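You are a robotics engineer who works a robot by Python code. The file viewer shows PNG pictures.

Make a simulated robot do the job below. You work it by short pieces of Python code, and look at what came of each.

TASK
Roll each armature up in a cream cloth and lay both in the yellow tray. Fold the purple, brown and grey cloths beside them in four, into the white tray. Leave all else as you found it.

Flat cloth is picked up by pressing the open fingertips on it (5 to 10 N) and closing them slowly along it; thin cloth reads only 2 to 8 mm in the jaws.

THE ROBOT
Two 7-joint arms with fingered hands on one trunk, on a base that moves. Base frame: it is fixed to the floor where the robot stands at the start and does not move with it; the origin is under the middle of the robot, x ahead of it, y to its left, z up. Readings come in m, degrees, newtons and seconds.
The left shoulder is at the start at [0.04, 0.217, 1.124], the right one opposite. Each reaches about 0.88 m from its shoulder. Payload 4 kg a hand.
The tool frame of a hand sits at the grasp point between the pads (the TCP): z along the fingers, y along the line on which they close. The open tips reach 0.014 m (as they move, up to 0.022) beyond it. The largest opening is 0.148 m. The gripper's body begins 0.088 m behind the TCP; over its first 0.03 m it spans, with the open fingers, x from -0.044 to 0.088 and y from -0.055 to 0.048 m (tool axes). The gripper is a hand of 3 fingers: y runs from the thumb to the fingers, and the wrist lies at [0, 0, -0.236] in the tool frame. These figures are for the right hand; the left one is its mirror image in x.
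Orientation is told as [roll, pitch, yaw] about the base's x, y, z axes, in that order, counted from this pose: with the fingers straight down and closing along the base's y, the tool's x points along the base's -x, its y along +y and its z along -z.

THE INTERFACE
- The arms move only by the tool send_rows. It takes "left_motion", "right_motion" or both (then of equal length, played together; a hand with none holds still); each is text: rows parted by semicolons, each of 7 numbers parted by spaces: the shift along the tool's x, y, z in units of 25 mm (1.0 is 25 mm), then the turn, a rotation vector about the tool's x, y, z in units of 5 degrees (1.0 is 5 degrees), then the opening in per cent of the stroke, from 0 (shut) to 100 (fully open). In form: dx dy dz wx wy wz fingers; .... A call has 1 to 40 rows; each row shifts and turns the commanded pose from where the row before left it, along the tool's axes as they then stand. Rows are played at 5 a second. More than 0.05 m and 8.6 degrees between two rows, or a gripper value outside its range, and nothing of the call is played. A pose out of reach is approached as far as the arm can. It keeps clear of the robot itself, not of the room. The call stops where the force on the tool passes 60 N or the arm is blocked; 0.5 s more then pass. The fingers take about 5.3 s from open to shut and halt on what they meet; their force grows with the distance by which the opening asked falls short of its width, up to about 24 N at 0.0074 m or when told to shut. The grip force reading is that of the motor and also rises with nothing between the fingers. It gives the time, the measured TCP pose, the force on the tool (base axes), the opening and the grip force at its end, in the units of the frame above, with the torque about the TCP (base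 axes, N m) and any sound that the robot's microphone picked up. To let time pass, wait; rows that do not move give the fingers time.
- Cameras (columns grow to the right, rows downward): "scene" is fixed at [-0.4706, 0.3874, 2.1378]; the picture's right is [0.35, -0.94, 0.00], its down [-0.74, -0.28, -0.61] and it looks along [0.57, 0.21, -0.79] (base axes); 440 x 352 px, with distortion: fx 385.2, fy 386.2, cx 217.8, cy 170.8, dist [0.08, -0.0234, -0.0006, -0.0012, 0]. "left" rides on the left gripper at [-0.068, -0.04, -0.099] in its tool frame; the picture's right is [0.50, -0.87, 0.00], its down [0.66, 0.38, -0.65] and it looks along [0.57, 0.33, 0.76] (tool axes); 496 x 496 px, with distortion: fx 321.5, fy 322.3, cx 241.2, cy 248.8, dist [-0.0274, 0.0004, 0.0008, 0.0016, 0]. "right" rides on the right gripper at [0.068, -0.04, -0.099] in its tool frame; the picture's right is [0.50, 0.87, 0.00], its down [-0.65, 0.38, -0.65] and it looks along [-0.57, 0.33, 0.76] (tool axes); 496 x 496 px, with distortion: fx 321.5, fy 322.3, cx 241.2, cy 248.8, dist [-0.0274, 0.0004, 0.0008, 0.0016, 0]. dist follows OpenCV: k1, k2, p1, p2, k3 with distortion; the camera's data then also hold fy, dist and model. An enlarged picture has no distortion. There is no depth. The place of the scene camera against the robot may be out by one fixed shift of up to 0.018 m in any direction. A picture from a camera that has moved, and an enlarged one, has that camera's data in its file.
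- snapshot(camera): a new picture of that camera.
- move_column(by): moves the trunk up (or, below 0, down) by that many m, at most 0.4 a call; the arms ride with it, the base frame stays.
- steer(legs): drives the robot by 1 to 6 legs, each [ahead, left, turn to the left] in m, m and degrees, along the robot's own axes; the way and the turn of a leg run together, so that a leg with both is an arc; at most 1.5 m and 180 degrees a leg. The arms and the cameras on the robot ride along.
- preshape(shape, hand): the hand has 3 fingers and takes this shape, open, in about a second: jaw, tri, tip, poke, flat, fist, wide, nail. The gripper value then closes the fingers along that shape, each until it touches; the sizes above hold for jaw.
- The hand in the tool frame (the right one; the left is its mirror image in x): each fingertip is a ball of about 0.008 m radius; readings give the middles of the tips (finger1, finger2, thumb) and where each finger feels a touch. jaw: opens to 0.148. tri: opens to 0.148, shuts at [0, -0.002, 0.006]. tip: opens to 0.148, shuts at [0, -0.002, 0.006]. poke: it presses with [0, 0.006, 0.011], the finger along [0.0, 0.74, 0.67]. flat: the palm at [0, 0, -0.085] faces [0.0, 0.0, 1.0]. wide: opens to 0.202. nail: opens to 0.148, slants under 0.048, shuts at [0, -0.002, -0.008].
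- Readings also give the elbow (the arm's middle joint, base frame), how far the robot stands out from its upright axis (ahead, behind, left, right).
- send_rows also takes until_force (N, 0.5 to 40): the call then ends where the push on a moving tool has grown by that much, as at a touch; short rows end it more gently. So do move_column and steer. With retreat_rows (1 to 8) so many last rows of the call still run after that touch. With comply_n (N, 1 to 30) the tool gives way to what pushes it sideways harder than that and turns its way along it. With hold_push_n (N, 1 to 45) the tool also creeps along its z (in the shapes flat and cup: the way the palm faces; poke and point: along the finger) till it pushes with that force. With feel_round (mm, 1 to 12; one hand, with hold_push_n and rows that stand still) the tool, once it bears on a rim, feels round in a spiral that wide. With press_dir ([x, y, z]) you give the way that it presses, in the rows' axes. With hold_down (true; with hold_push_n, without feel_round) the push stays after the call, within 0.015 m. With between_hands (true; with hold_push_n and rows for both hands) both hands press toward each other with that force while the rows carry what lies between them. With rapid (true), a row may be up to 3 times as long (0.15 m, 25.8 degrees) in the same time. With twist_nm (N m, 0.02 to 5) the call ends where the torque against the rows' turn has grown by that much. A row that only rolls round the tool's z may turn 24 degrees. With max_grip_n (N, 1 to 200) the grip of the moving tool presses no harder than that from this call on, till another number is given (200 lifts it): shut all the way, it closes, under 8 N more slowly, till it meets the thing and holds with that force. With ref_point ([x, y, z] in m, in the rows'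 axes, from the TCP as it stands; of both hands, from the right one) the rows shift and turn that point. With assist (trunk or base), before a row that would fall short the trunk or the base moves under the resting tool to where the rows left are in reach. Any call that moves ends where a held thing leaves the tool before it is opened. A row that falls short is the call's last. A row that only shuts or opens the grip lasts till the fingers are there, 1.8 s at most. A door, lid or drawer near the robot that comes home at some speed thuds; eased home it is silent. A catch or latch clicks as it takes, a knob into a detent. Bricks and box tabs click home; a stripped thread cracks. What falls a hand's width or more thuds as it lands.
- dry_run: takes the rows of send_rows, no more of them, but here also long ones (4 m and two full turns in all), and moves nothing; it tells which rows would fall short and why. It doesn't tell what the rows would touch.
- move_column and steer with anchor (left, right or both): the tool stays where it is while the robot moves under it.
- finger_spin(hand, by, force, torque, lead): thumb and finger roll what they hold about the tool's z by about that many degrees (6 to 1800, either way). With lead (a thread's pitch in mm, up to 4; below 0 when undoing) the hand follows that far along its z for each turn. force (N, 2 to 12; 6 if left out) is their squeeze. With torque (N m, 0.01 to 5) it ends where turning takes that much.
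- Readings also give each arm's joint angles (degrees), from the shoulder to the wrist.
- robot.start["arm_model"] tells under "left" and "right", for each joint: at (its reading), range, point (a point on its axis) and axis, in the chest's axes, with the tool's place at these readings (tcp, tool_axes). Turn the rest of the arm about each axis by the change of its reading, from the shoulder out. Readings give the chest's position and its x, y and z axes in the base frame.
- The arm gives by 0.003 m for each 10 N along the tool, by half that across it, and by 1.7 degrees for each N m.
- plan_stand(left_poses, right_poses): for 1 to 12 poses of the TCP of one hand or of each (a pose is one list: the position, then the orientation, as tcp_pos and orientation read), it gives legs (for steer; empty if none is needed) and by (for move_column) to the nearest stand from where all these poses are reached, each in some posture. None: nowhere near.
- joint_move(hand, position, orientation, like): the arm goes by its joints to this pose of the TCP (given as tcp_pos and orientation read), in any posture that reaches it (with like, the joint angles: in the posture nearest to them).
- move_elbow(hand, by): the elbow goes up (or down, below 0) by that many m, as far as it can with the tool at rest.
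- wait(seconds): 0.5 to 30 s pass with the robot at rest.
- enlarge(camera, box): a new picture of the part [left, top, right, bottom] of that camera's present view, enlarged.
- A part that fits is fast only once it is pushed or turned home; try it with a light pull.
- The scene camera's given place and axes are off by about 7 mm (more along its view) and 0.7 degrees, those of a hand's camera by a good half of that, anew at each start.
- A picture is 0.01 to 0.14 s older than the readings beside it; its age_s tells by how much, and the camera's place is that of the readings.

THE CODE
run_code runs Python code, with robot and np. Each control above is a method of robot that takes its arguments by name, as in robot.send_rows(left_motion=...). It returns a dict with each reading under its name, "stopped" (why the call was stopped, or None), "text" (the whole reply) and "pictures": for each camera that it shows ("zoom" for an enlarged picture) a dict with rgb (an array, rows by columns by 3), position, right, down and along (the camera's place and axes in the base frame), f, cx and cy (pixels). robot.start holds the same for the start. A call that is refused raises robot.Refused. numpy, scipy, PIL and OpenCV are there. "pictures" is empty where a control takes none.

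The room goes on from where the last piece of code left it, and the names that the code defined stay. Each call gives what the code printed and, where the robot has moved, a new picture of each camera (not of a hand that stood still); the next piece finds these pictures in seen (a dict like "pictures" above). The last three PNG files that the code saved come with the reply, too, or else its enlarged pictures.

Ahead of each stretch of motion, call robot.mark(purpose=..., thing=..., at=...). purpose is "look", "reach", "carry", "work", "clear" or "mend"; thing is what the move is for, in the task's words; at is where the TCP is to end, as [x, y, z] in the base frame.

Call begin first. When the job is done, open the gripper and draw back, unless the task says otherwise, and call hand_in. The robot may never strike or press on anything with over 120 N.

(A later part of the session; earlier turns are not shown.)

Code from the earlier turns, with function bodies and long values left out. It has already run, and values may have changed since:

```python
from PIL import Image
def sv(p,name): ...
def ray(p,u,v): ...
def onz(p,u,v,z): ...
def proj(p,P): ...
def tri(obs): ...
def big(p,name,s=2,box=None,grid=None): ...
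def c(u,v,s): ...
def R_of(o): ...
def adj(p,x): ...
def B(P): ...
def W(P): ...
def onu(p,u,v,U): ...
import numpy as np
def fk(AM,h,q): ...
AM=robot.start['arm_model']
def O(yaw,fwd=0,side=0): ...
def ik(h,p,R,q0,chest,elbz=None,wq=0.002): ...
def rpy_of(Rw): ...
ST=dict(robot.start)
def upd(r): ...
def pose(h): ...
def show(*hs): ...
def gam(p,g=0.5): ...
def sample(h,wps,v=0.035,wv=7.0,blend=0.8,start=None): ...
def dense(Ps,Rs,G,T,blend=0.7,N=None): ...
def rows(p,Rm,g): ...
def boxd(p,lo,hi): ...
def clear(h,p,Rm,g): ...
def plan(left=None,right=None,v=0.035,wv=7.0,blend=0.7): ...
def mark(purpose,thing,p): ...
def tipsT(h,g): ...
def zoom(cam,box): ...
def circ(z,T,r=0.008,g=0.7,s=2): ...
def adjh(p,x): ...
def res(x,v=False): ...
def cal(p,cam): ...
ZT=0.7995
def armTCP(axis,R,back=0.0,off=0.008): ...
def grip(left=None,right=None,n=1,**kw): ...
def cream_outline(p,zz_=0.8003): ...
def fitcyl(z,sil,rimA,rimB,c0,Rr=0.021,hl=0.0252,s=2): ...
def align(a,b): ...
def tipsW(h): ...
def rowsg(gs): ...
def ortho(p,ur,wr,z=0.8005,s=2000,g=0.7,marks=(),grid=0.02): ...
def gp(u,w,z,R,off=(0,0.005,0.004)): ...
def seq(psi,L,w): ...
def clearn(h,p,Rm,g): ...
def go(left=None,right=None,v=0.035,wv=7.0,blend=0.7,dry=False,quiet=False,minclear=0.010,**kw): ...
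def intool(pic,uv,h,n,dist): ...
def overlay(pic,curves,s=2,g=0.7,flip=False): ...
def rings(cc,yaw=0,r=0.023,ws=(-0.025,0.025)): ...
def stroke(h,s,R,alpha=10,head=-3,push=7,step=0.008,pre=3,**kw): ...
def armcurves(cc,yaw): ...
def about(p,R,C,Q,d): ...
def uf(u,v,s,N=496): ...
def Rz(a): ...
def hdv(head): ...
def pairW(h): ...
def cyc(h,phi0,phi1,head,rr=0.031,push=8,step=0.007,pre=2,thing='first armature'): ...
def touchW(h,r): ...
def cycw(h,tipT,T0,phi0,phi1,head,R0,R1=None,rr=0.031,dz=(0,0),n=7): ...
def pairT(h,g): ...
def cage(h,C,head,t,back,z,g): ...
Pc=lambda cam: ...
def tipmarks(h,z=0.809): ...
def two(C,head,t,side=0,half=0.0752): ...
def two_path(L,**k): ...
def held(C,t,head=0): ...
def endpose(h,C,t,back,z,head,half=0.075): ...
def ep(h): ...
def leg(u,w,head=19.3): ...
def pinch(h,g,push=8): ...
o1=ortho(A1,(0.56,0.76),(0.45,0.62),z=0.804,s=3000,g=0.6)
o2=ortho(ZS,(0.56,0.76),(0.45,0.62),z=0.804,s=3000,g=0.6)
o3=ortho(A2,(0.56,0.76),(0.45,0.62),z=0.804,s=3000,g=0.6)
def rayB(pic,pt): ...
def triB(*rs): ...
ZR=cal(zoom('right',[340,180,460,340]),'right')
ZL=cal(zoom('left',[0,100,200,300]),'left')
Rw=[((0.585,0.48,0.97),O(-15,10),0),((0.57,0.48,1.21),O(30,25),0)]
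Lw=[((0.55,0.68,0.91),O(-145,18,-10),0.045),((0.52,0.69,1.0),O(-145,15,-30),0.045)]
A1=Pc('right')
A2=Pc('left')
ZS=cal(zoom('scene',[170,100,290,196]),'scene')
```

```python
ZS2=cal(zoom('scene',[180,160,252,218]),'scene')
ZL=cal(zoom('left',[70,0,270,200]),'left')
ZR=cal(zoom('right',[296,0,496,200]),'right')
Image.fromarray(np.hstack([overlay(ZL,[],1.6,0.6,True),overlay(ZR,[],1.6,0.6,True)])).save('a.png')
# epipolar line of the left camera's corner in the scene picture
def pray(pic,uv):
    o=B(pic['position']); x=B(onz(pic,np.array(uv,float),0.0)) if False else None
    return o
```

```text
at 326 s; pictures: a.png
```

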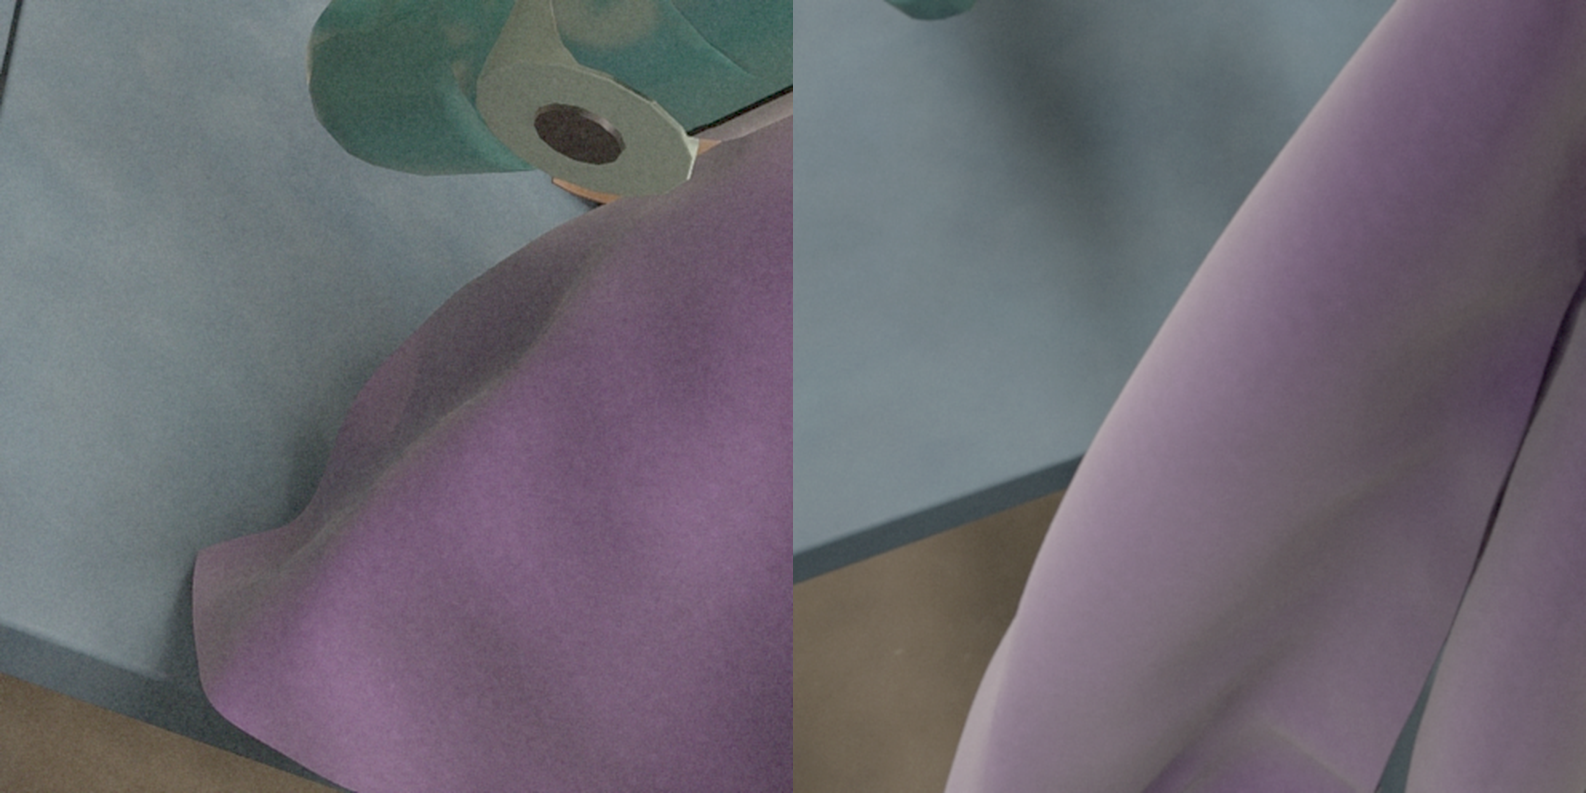

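```python
A1=Pc('right'); A2=Pc('left'); ZS=cal(zoom('scene',[170,115,290,211]),'scene')
Image.fromarray(np.hstack([overlay(A2,[],1.6,0.6,True),overlay(A1,[],1.6,0.6,True)])).save('a.png')
Image.fromarray(overlay(ZS,[],3,0.6)).save('z.png')
```

```text
at 327 s; pictures: a.png, z.png
```

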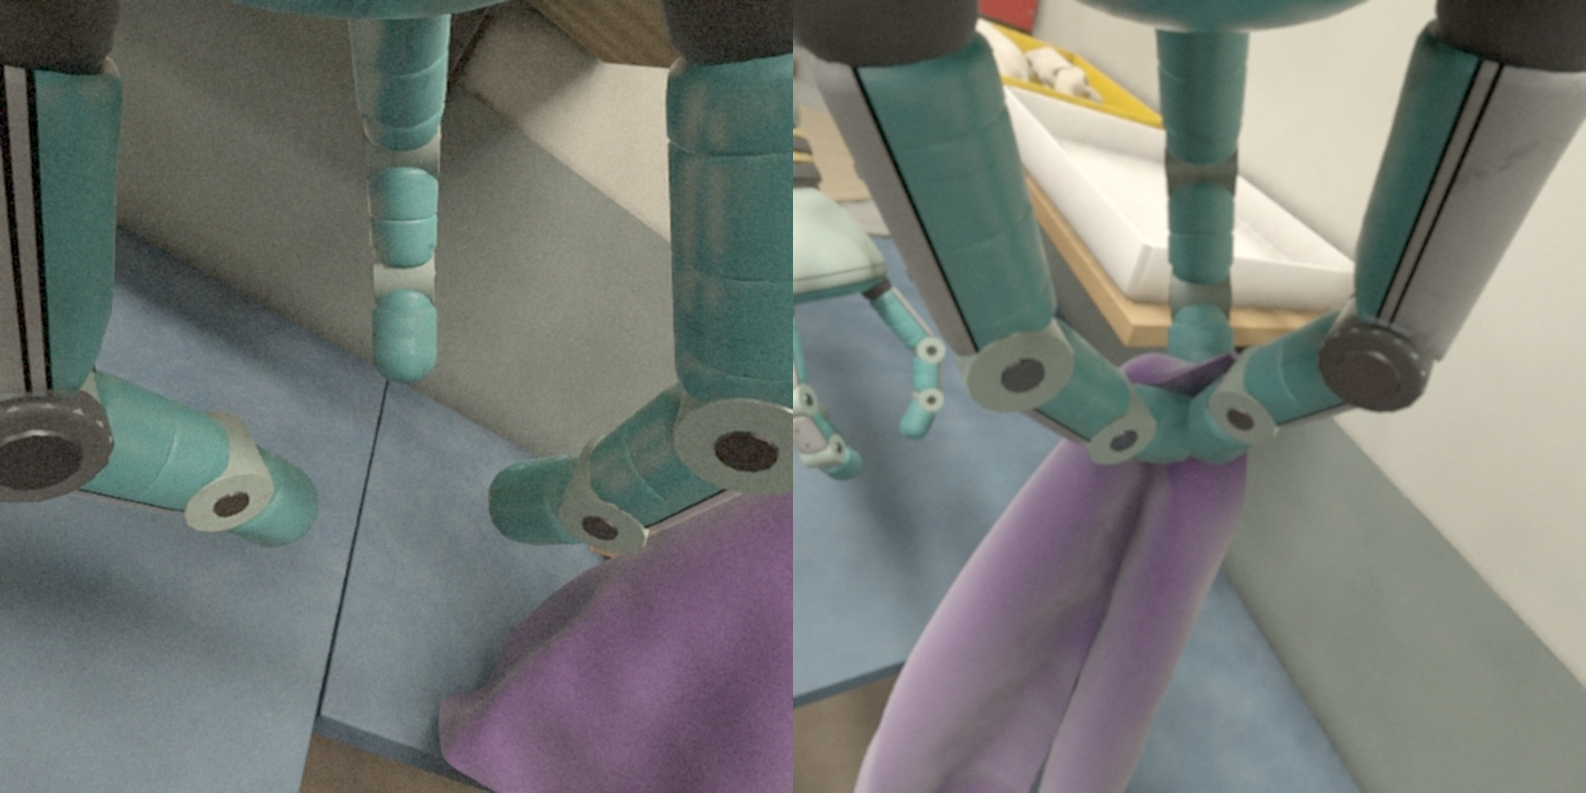

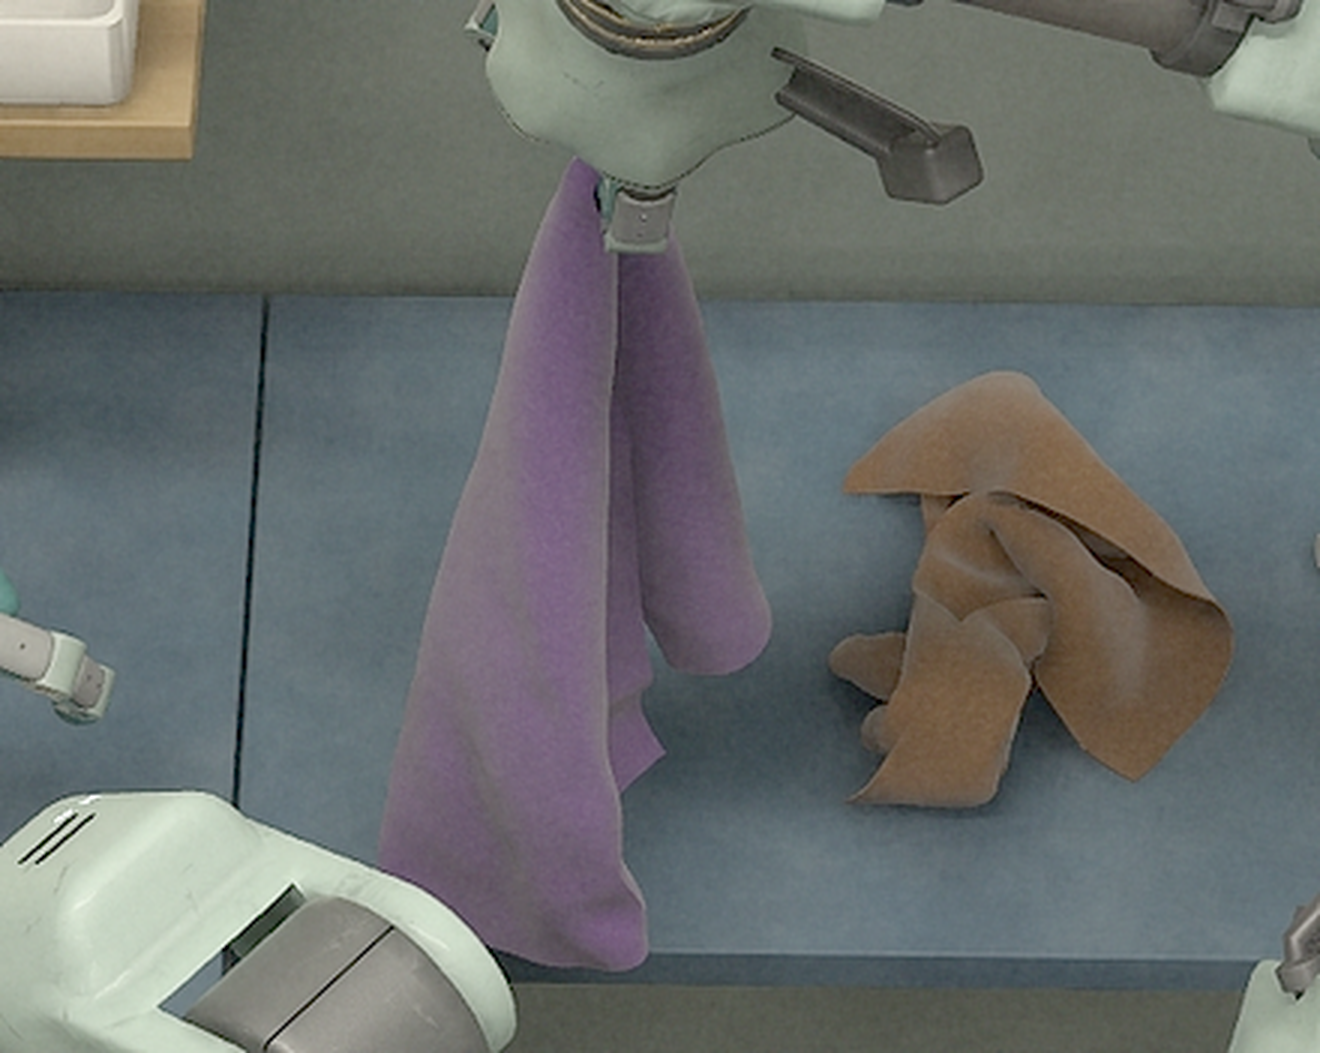

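```python
def rb(pic,uv):
    o,d=ray(pic,*uv); return B(o),B(o+d)-B(o)
def onzB(pic,uv,z):
    o,d=rb(pic,uv); return o+d*(z-o[2])/d[2]
print('corner on ledge',onzB(ZS,c(665,752,3),ZT+0.002))
print('left tip',triB(rb(A2,uf(441,740,1.6)),rb(ZS,c(378,875,3))))
print('left tip2',triB(rb(A2,uf(441,703,1.6)),rb(ZS,c(382,850,3))))
for name,uv in (('front lobe',(635,965)),('right lobe',(740,668))):
    o,d=rb(ZS,c(*uv,3))
    for z in (0.82,0.86,0.9,0.94,0.98):
        x=o+d*(z-o[2])/d[2]; print(name,x,np.linalg.norm(x-pose('right')[0]).round(3))
ZR=cal(zoom('right',[230,0,430,200]),'right')
Image.fromarray(overlay(ZR,[],2,0.6,True)).save('z.png')
```

```text
corner on ledge [0.6371 0.4566 0.8015]
left tip (array([0.5454, 0.5667, 0.8359]), [0.0079, 0.0079])
left tip2 (array([0.5637, 0.5649, 0.8295]), [0.0055, 0.0055])
front lobe [0.5268 0.4696 0.82  ] 0.393
front lobe [0.501 0.471 0.86 ] 0.357
front lobe [0.4751 0.4723 0.9   ] 0.324
front lobe [0.4493 0.4736 0.94  ] 0.296
front lobe [0.4235 0.475  0.98  ] 0.273
right lobe [0.6645 0.4278 0.82  ] 0.405
right lobe [0.6345 0.4304 0.86  ] 0.36
right lobe [0.6045 0.433  0.9   ] 0.316
right lobe [0.5745 0.4356 0.94  ] 0.274
right lobe [0.5445 0.4382 0.98  ] 0.235
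at 327 s; pictures: z.png
```

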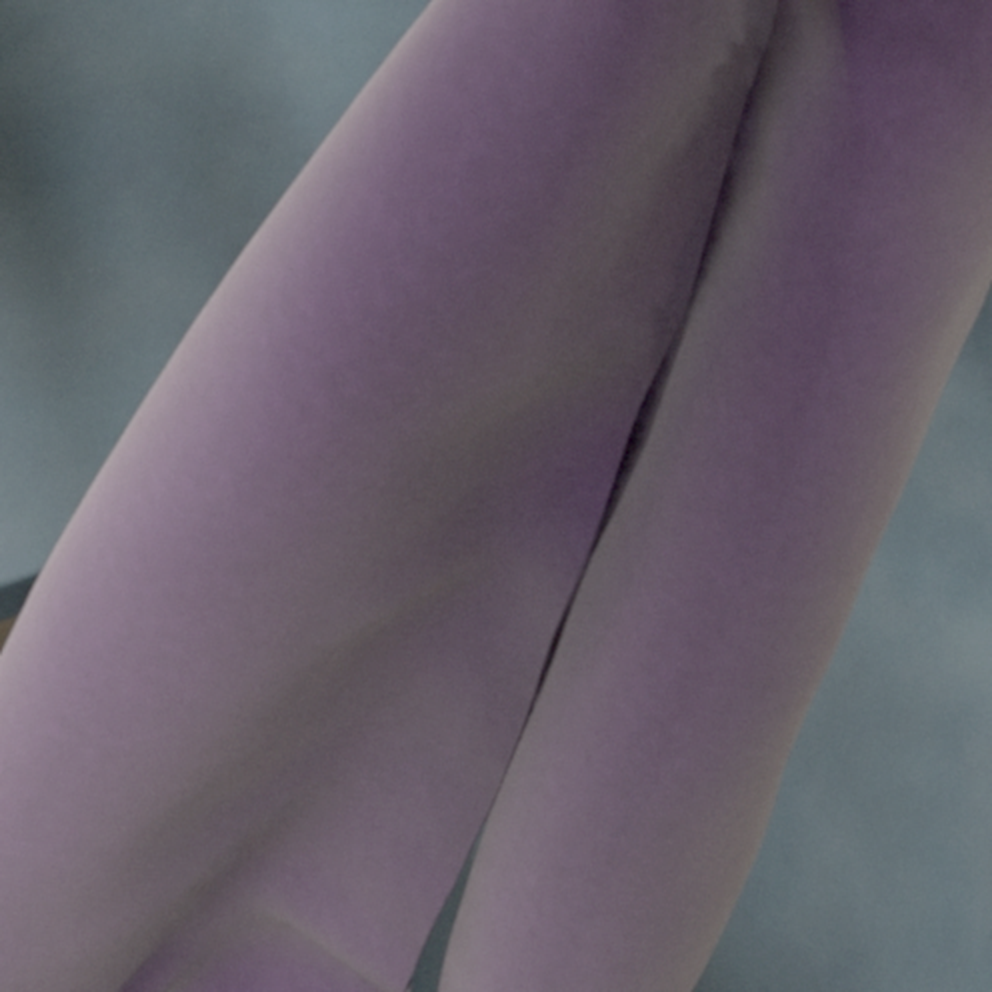

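```python
print(AM['right']['range'])
Rw=[((0.57,0.47,1.30),O(60,32),0),((0.57,0.46,1.34),O(150,35),0)]
Lw=[((0.52,0.70,1.06),O(-170,10,-48),0.045)]
D=go(left=Lw,right=Rw,dry=True,v=0.03)
```

```text
[[-66.0, 170.0], [-23.0, 147.0], [-147.0, 147.0], [2.0, 144.0], [-164.0, 164.0], [-164.0, 164.0], [-172.0, 172.0]]
left 20 rows shelf 0.088 body-table 0.241 tips-table 0.171
right 20 rows shelf 0.172 body-table 0.460 tips-table 0.394
every row is in reach
left fingertips at the last pose, as now bent (base frame): [[0.245, 0.805, 1.068], [0.29, 0.834, 1.068], [0.25, 0.846, 1.033]]
right fingertips at the last pose, as now bent (base frame): [[0.393, 0.615, 1.335], [0.377, 0.616, 1.329], [0.39, 0.624, 1.335]]
at 327 s; pictures: scene
```

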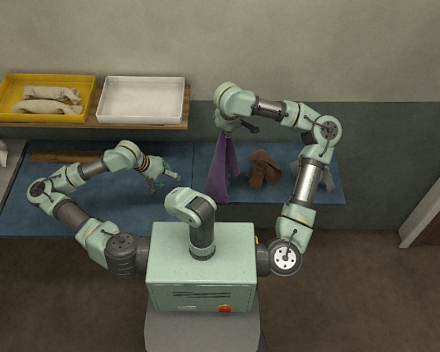

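```python
mark('carry','purple cloth',(0.57,0.46,1.34))
r=go(left=Lw,right=Rw,v=0.03)
show(); print(ST['right_fingertips'])
import time
def look(box=[160,90,290,194],s=3,settle=True):
    global A1,A2,ZS
    if settle:
        for i in range(2): robot.snapshot(camera='scene')
    A1=Pc('right'); A2=Pc('left'); ZS=cal(zoom('scene',box),'scene')
    Image.fromarray(np.hstack([overlay(A2,[],1.6,0.6,True),overlay(A1,[],1.6,0.6,True)])).save('a.png')
    Image.fromarray(overlay(ZS,[],s,0.6)).save('z.png')
```

```text
left 20 rows shelf 0.088 body-table 0.241 tips-table 0.171
right 20 rows shelf 0.172 body-table 0.460 tips-table 0.394
t 332.4 stopped None base [0.0982 0.5488] 19.1 chest z 1.1527
left [0.5202 0.7    1.0601] rpy [  48.6   -1.2 -166.1] F [-0.  -0.1  2. ] w 0.0448 g 0.2 q [ 67.  60. -46. 124. 131. -82.   9.] elb [0.33 1.07 1.1 ]
right [0.5699 0.4573 1.3393] rpy [-19.6  29.5 144.6] F [ 0.   0.  -1.8] w 0.0 g 23.7 q [ 133.   23.  -76.   91.  149. -136. -118.] elb [0.38 0.22 1.4 ]
[[0.0043, 0.0075, 0.0057], [-0.0122, 0.0072, 0.0027], [0.0, -0.0019, 0.006]]
at 332 s; pictures: scene, right, left
```

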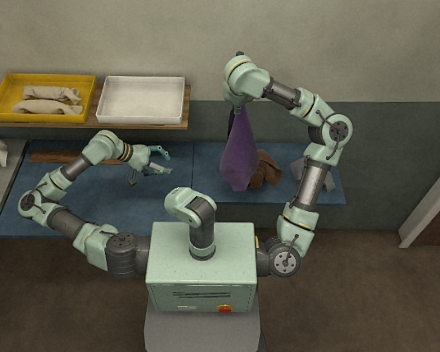

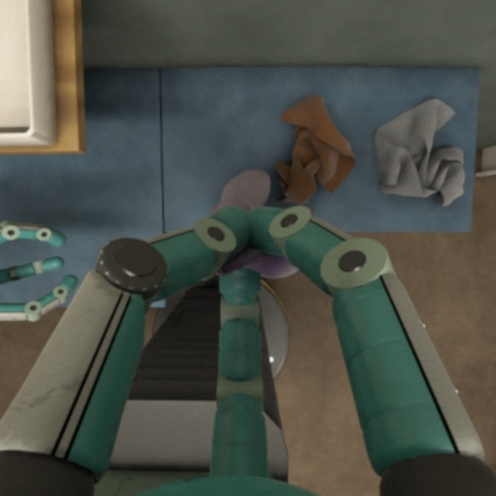

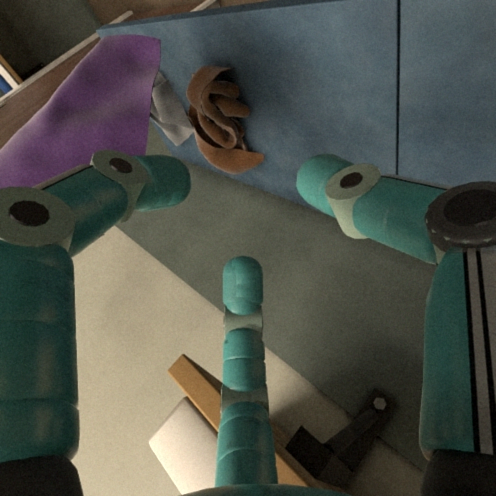

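```python
look()
```

```text
at 334 s; pictures: a.png, z.png
```

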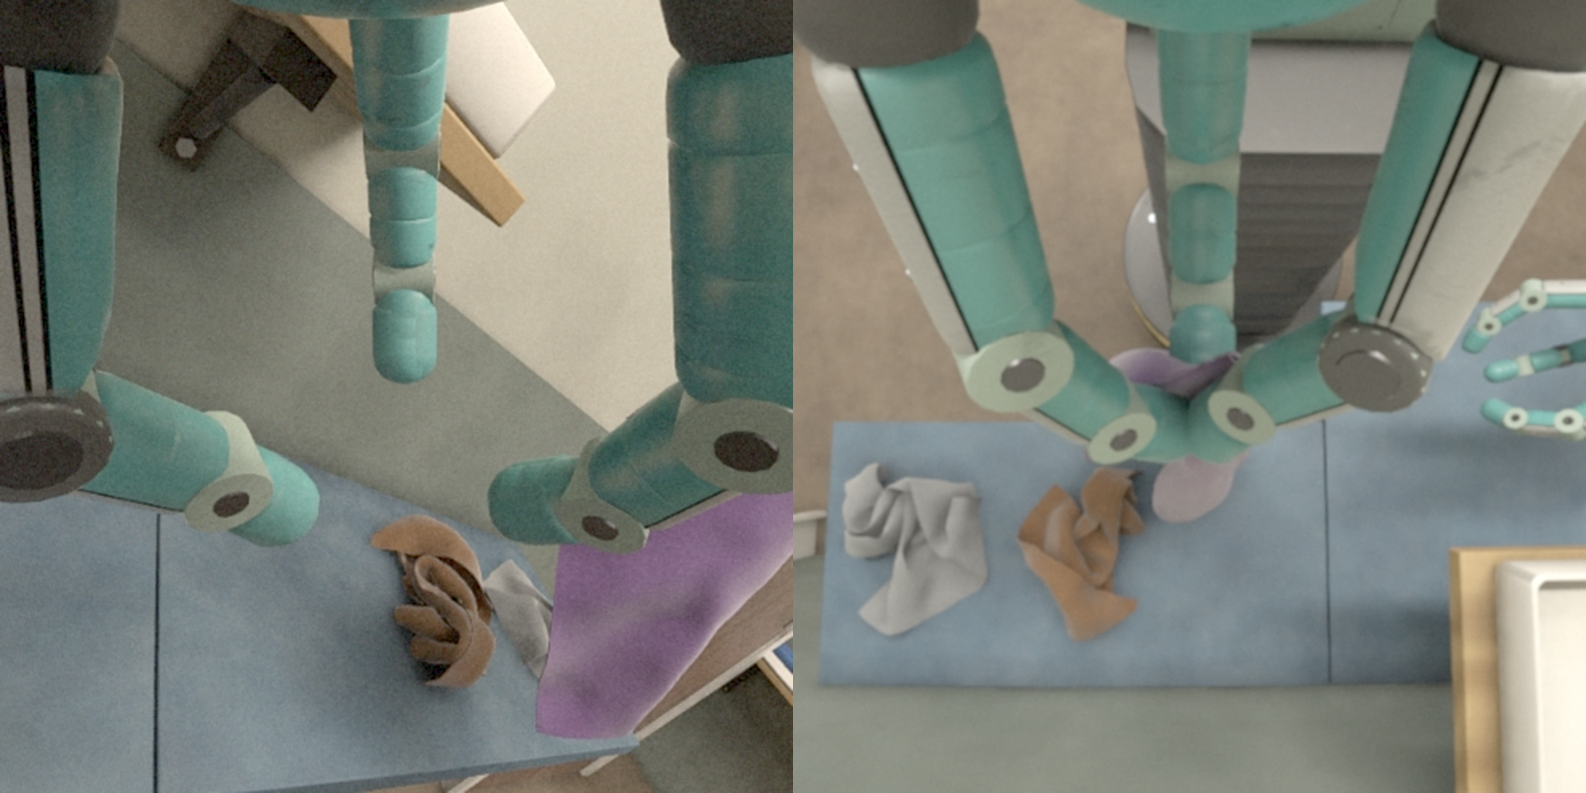

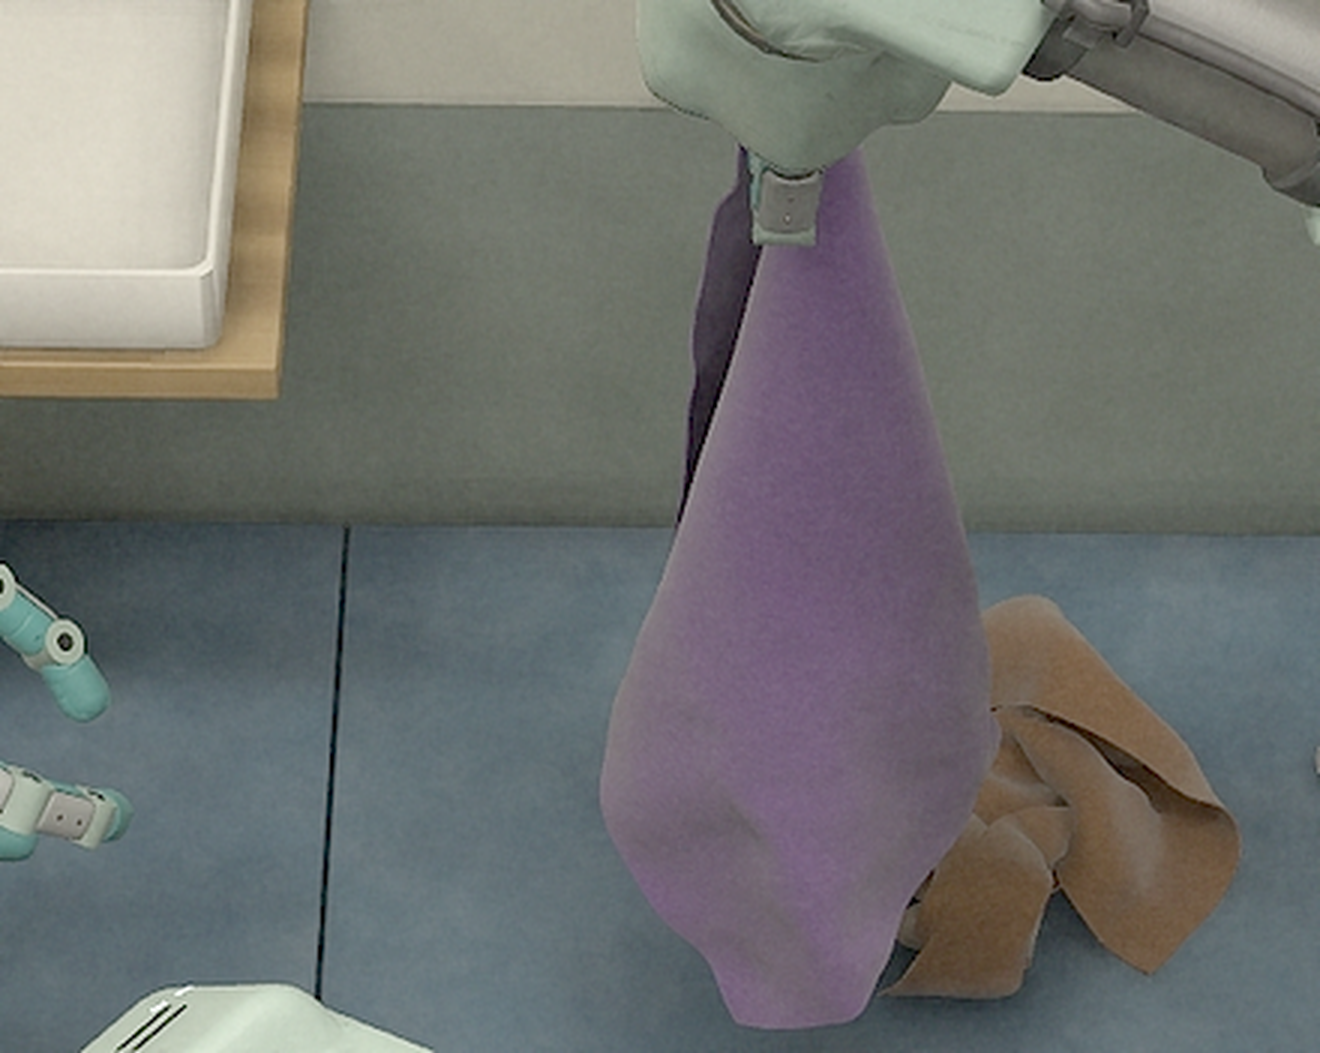

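```python
for uv in [(735,1022),(860,1015),(700,955)]:
    print(triB(rb(A2,uf(537,730,1.6)),rb(ZS,c(*uv,3))), triB(rb(A2,uf(635,735,1.6)),rb(ZS,c(*uv,3))))
ZL=cal(zoom('left',[0,10,220,230]),'left')
ZR=cal(zoom('right',[160,140,330,310]),'right')
Image.fromarray(np.hstack([overlay(ZL,[],1.6,0.6,True),overlay(ZR,[],1.6,0.6,True)])).save('a.png')
print(B(A2['position']),B(A1['position']))
```

```text
(array([0.5142, 0.4547, 0.9256]), [0.0007, 0.0007]) (array([0.4827, 0.4568, 0.9764]), [0.0037, 0.0037])
(array([0.5291, 0.4062, 0.9024]), [0.0035, 0.0035]) (array([0.4925, 0.4108, 0.9615]), [0.0001, 0.0001])
(array([0.5196, 0.4698, 0.9411]), [0.0109, 0.0109]) (array([0.4896, 0.471 , 0.9887]), [0.0076, 0.0076])
[0.4381 0.7769 1.0978] [0.5815 0.455  1.467 ]
at 335 s; pictures: a.png
```

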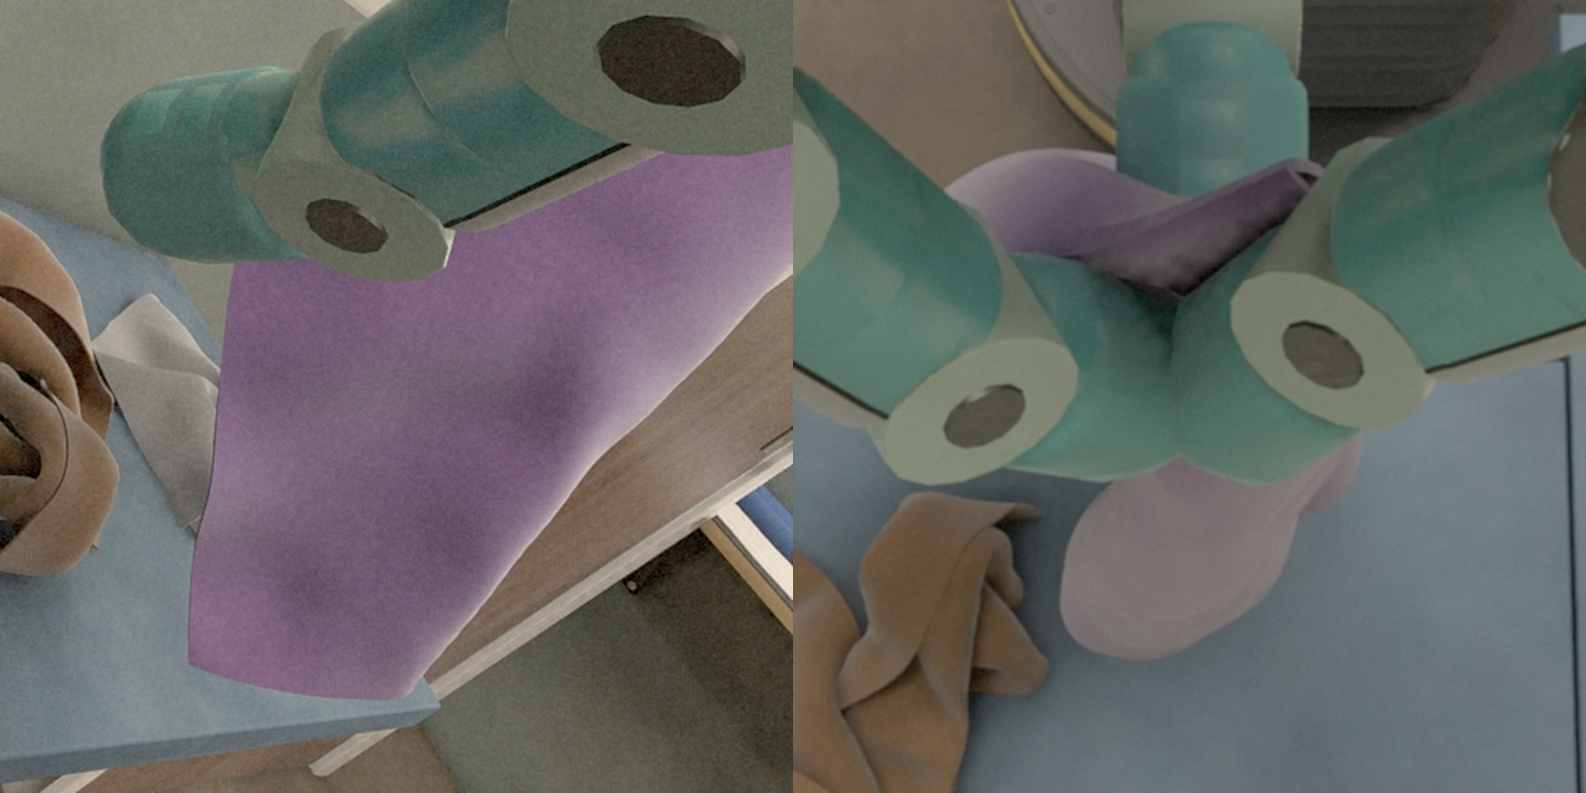

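```python
pl=np.array([0.545,0.65,1.08])
Lw=[(pl,O(-150,8,-78),0.06)]
D=go(left=Lw,dry=True)
mark('reach','purple cloth',pl)
r=go(left=Lw,v=0.03,wv=7); show('left')
A2=Pc('left'); ZL=cal(zoom('left',[90,0,390,300]),'left')
Image.fromarray(np.hstack([overlay(A2,[],1.6,0.6,True),overlay(ZL,[],1.6,0.6,True)])).save('a.png')
```

```text
left 8 rows shelf 0.061 body-table 0.249 tips-table 0.226
every row is in reach
left fingertips at the last pose, as now bent (base frame): [[0.29, 0.776, 1.105], [0.329, 0.802, 1.08], [0.287, 0.787, 1.052]]
left 8 rows shelf 0.061 body-table 0.249 tips-table 0.226
t 336.5 stopped None base [0.0982 0.5488] 19.1 chest z 1.1527
left [0.545  0.65   1.0795] rpy [  76.5  -27.2 -165.6] F [-0.3  0.2  2.6] w 0.0583 g 0.0 q [ 49.  55. -38. 118. 136. -56.   2.] elb [0.32 1.05 1.02]
at 337 s; pictures: scene, left, a.png
```

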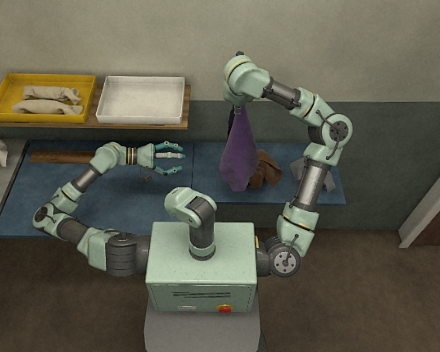

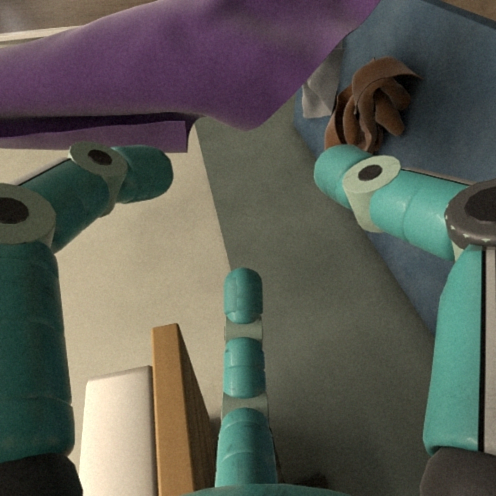

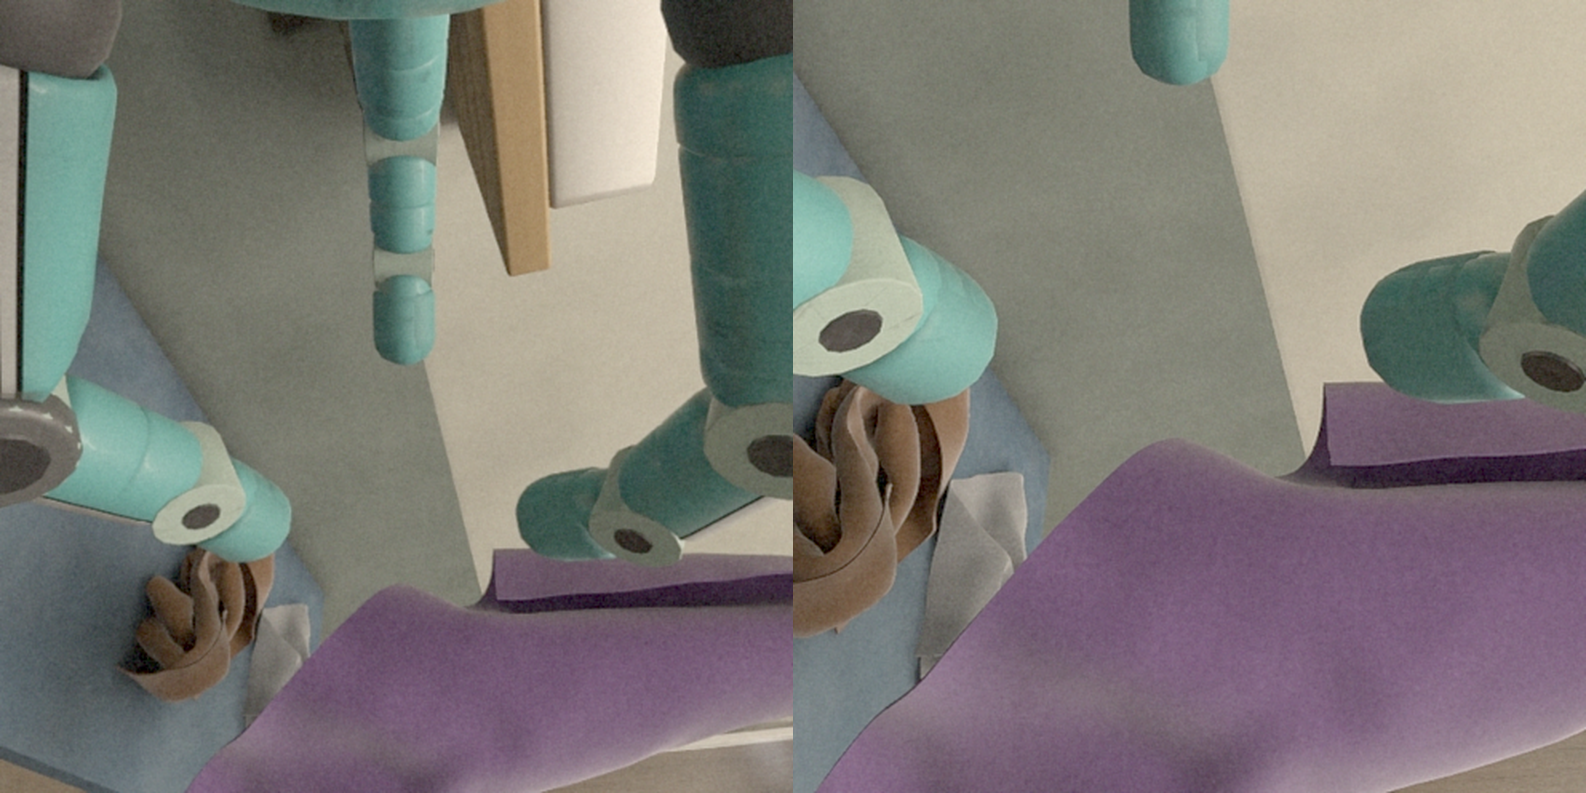

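```python
def zf(u,v,s=1.6): return uf(u-793,v,s)   # right half of a side-by-side flipped picture
g=pose('right')[0]
cur=[]
for name,uv in (('corner',(1330,463)),('fold end',(1325,383)),('edge up',(1586,449)),('front fold end',(1170,438))):
    o,d=rb(ZL,zf(*uv)); 
    for w in (0.52,0.50,0.48,0.46,0.44):
        x=o+d*(w-o[1])/d[1]; print(name,x,np.linalg.norm(x-g).round(3))
    cur.append(np.array([o+d*(w-o[1])/d[1] for w in (0.52,0.44)]))
o,d=rb(A2,uf(793,574,1.6)); cur.append(np.array([o+d*(w-o[1])/d[1] for w in (0.52,0.44)]))
Image.fromarray(overlay(ZS,cur,3,0.5)).save('z.png')
Image.fromarray(overlay(ZR,cur,1.6,0.5,True)).save('a.png')
```

```text
corner [0.567  0.52   1.0916] 0.255
corner [0.577  0.5    1.0911] 0.252
corner [0.5869 0.48   1.0905] 0.25
corner [0.5969 0.46   1.09  ] 0.251
corner [0.6068 0.44   1.0894] 0.253
fold end [0.5904 0.52   1.0935] 0.254
fold end [0.6025 0.5    1.0932] 0.252
fold end [0.6147 0.48   1.0928] 0.252
fold end [0.6268 0.46   1.0924] 0.253
fold end [0.639 0.44  1.092] 0.257
edge up [0.5632 0.52   1.1546] 0.195
edge up [0.5728 0.5    1.16  ] 0.184
edge up [0.5823 0.48   1.1654] 0.176
edge up [0.5919 0.46   1.1708] 0.17
edge up [0.6015 0.44   1.1762] 0.167
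front fold end [0.5794 0.52   1.0486] 0.298
front fold end [0.5905 0.5    1.044 ] 0.299
front fold end [0.6017 0.48   1.0394] 0.302
front fold end [0.6128 0.46   1.0348] 0.308
front fold end [0.6239 0.44   1.0301] 0.314
at 337 s; pictures: z.png, a.png
```

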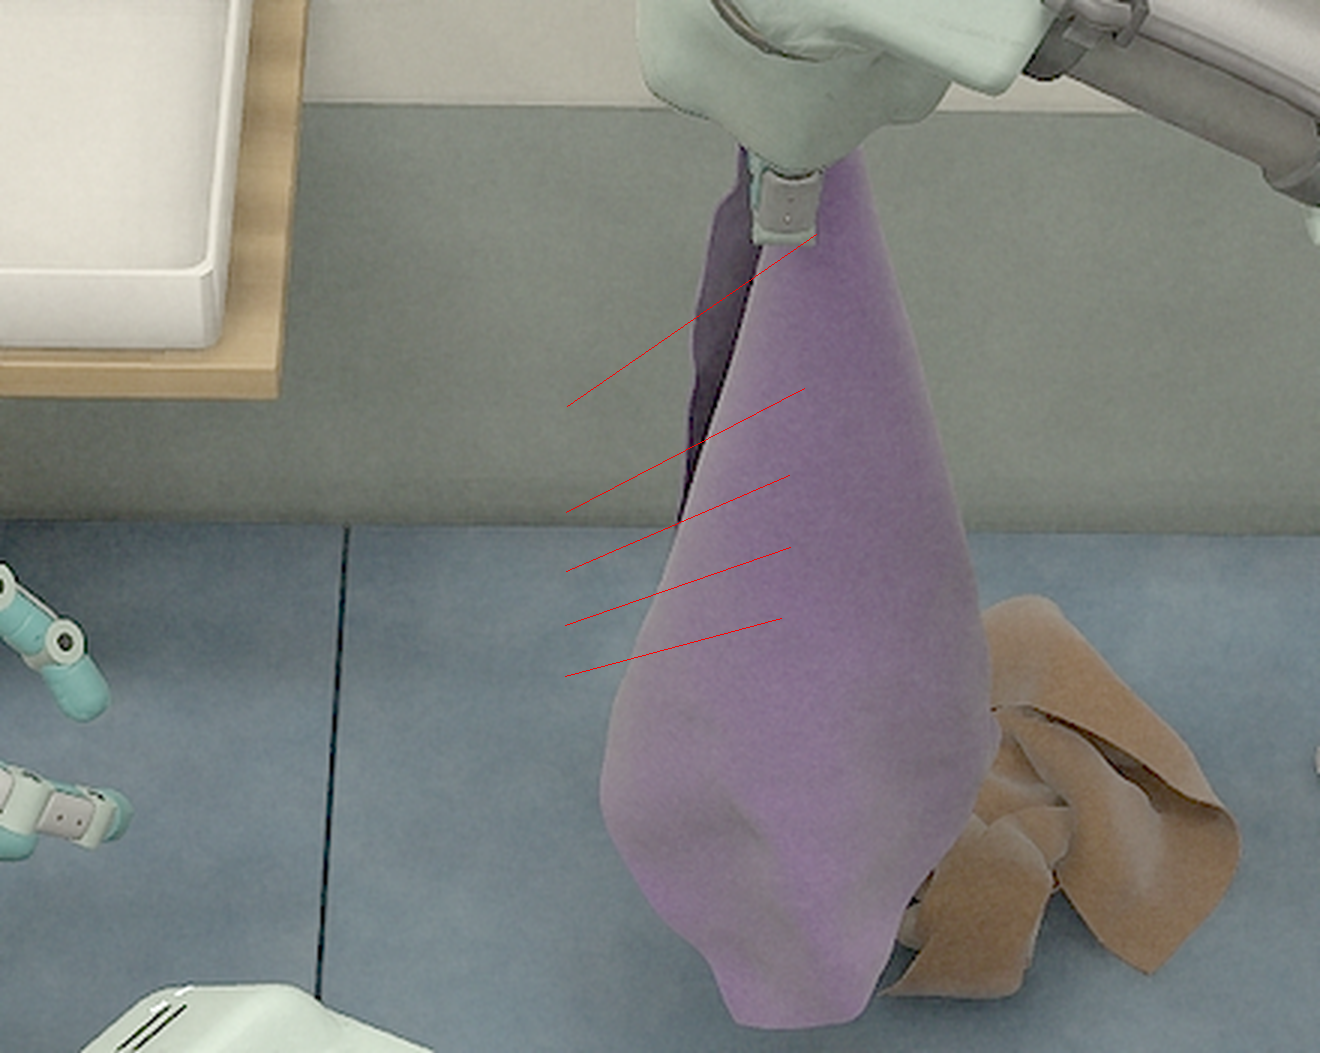

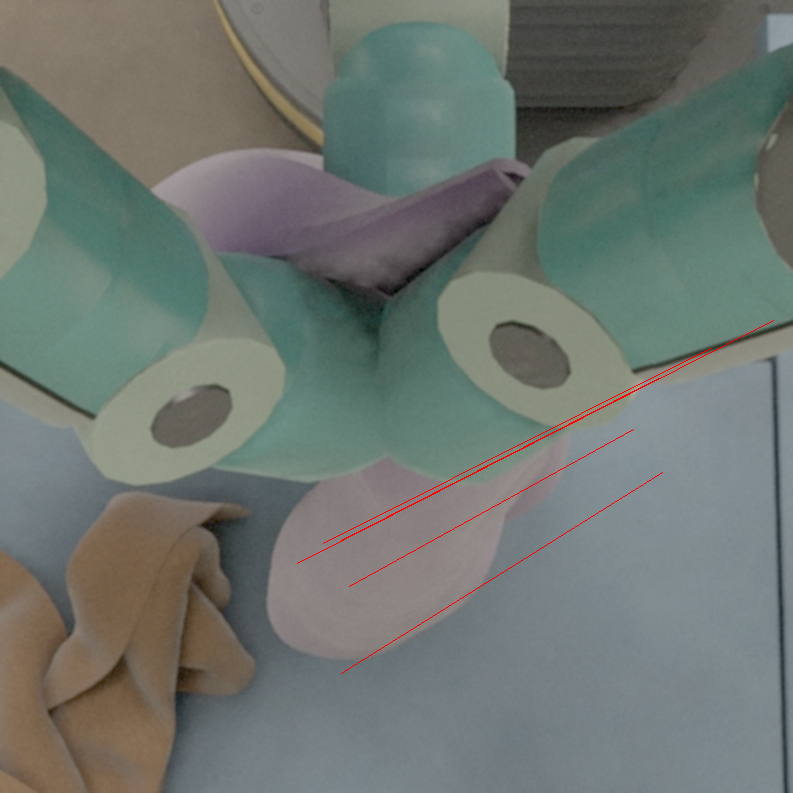

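```python
ZR=cal(zoom('right',[205,150,295,240]),'right')
ZL=cal(zoom('left',[100,40,300,240]),'left')
ZS=cal(zoom('scene',[205,110,275,166]),'scene')
o1=ortho(ZR,(0.56,0.66),(0.41,0.51),z=1.09,s=7930,g=0.6,grid=0.01)[:793,:793]
Image.fromarray(np.hstack([o1,overlay(ZL,[],1.6,0.6,True)])).save('a.png')
Image.fromarray(overlay(ZS,[],2.4,0.45)).save('z.png')
```

```text
at 337 s; pictures: a.png, z.png
```

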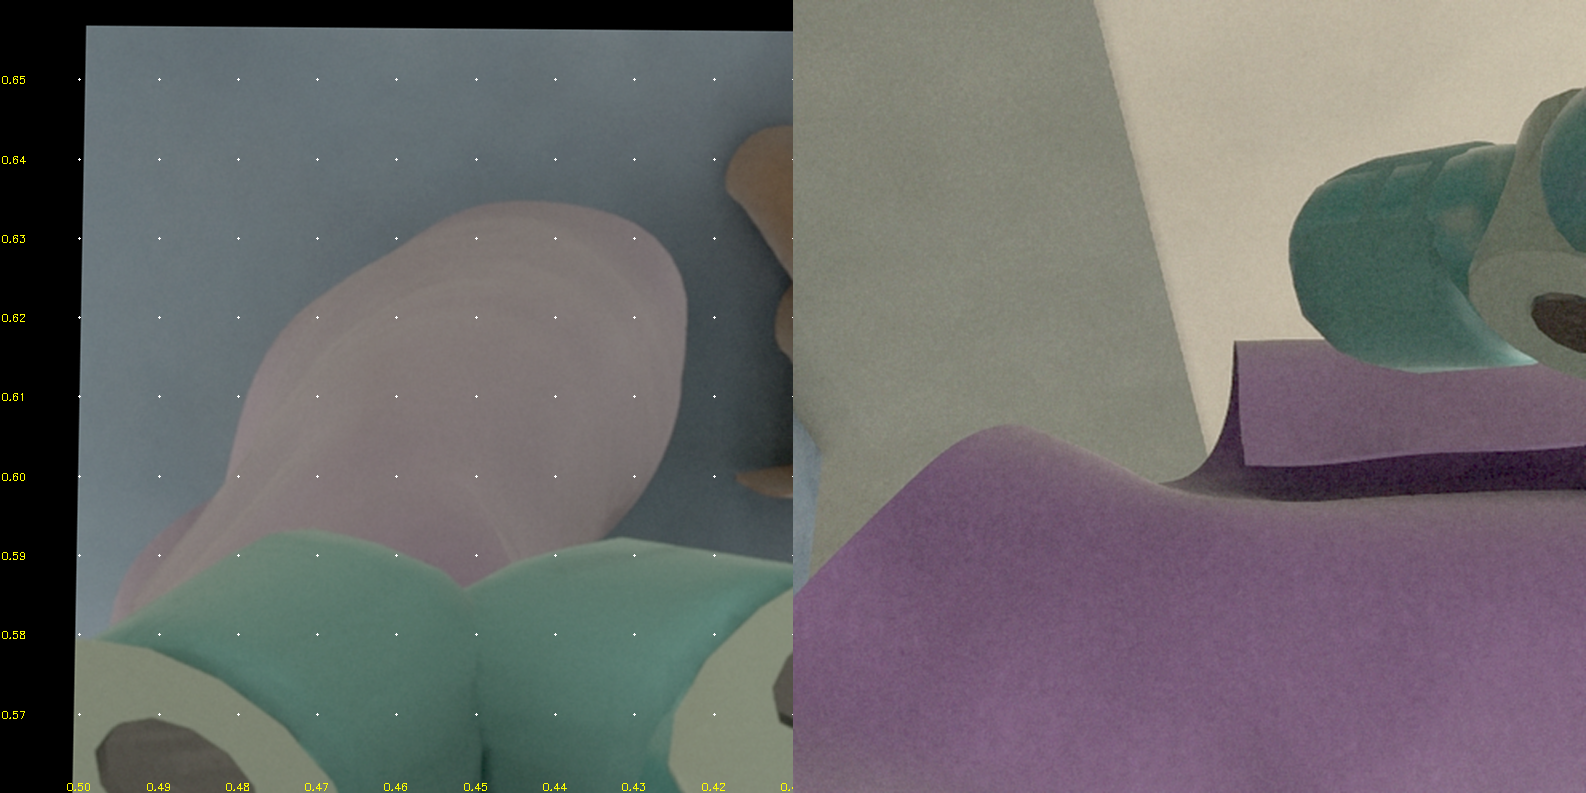

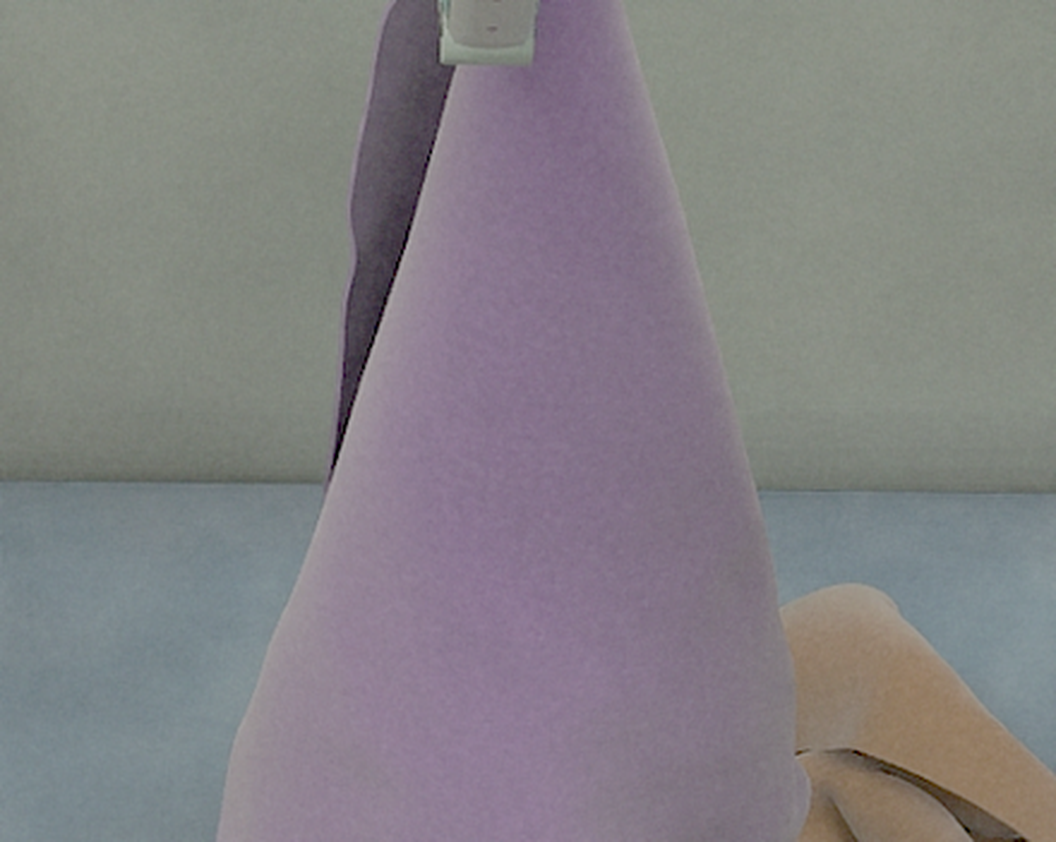

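```python
RL=Rz(20)@O(-90,0,-85)
print(RL, tipsT('left',0.036))
def attip(h,i,pt,R,g): return np.array(pt)-R@tipsT(h,g)[i]
pl=attip('left',2,(0.555,0.525,1.111),RL,0.036); print(pl)
D=go(left=[(pl,RL,0.036)],dry=True)
mark('reach','purple cloth',pl)
r=go(left=[(pl,RL,0.036)],v=0.03,wv=7); show('left'); print(tipsW('left'))
A2=Pc('left'); ZL2=cal(zoom('left',[150,100,400,350]),'left'); ZR2=cal(zoom('right',[165,150,295,280]),'right')
cn=[(0.581,0.492,1.091)]
Image.fromarray(np.hstack([overlay(A2,[cn],1.6,0.6,True),overlay(ZL2,[cn],1.6,0.6,True)])).save('a.png')
```

```text
[[-0.0298  0.9397  0.3407]
 [ 0.0819  0.342  -0.9361]
 [-0.9962 -0.     -0.0872]] [[ 0.0225  0.013   0.006 ]
 [-0.0225  0.013   0.006 ]
 [ 0.     -0.026   0.006 ]]
[0.5774 0.5395 1.1115]
left 12 rows shelf 0.050 body-table 0.249 tips-table 0.238
every row is in reach
left fingertips at the last pose, as now bent (base frame): [[0.387, 0.705, 1.144], [0.383, 0.71, 1.078], [0.341, 0.671, 1.111]]
left 12 rows shelf 0.050 body-table 0.249 tips-table 0.238
t 339.5 stopped None base [0.0982 0.5488] 19.1 chest z 1.1527
left [0.5782 0.5397 1.112 ] rpy [ -1.2 -85.  -68.9] F [0.5 0.7 2.2] w 0.0353 g 0.0 q [ 65.  45. -61. 125.  79. -27. 106.] elb [0.39 1.01 1.05]
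[[0.5933 0.5373 1.1341]
 [0.5905 0.5389 1.0887]
 [0.5557 0.5252 1.1113]]
at 339 s; pictures: scene, left, a.png
```

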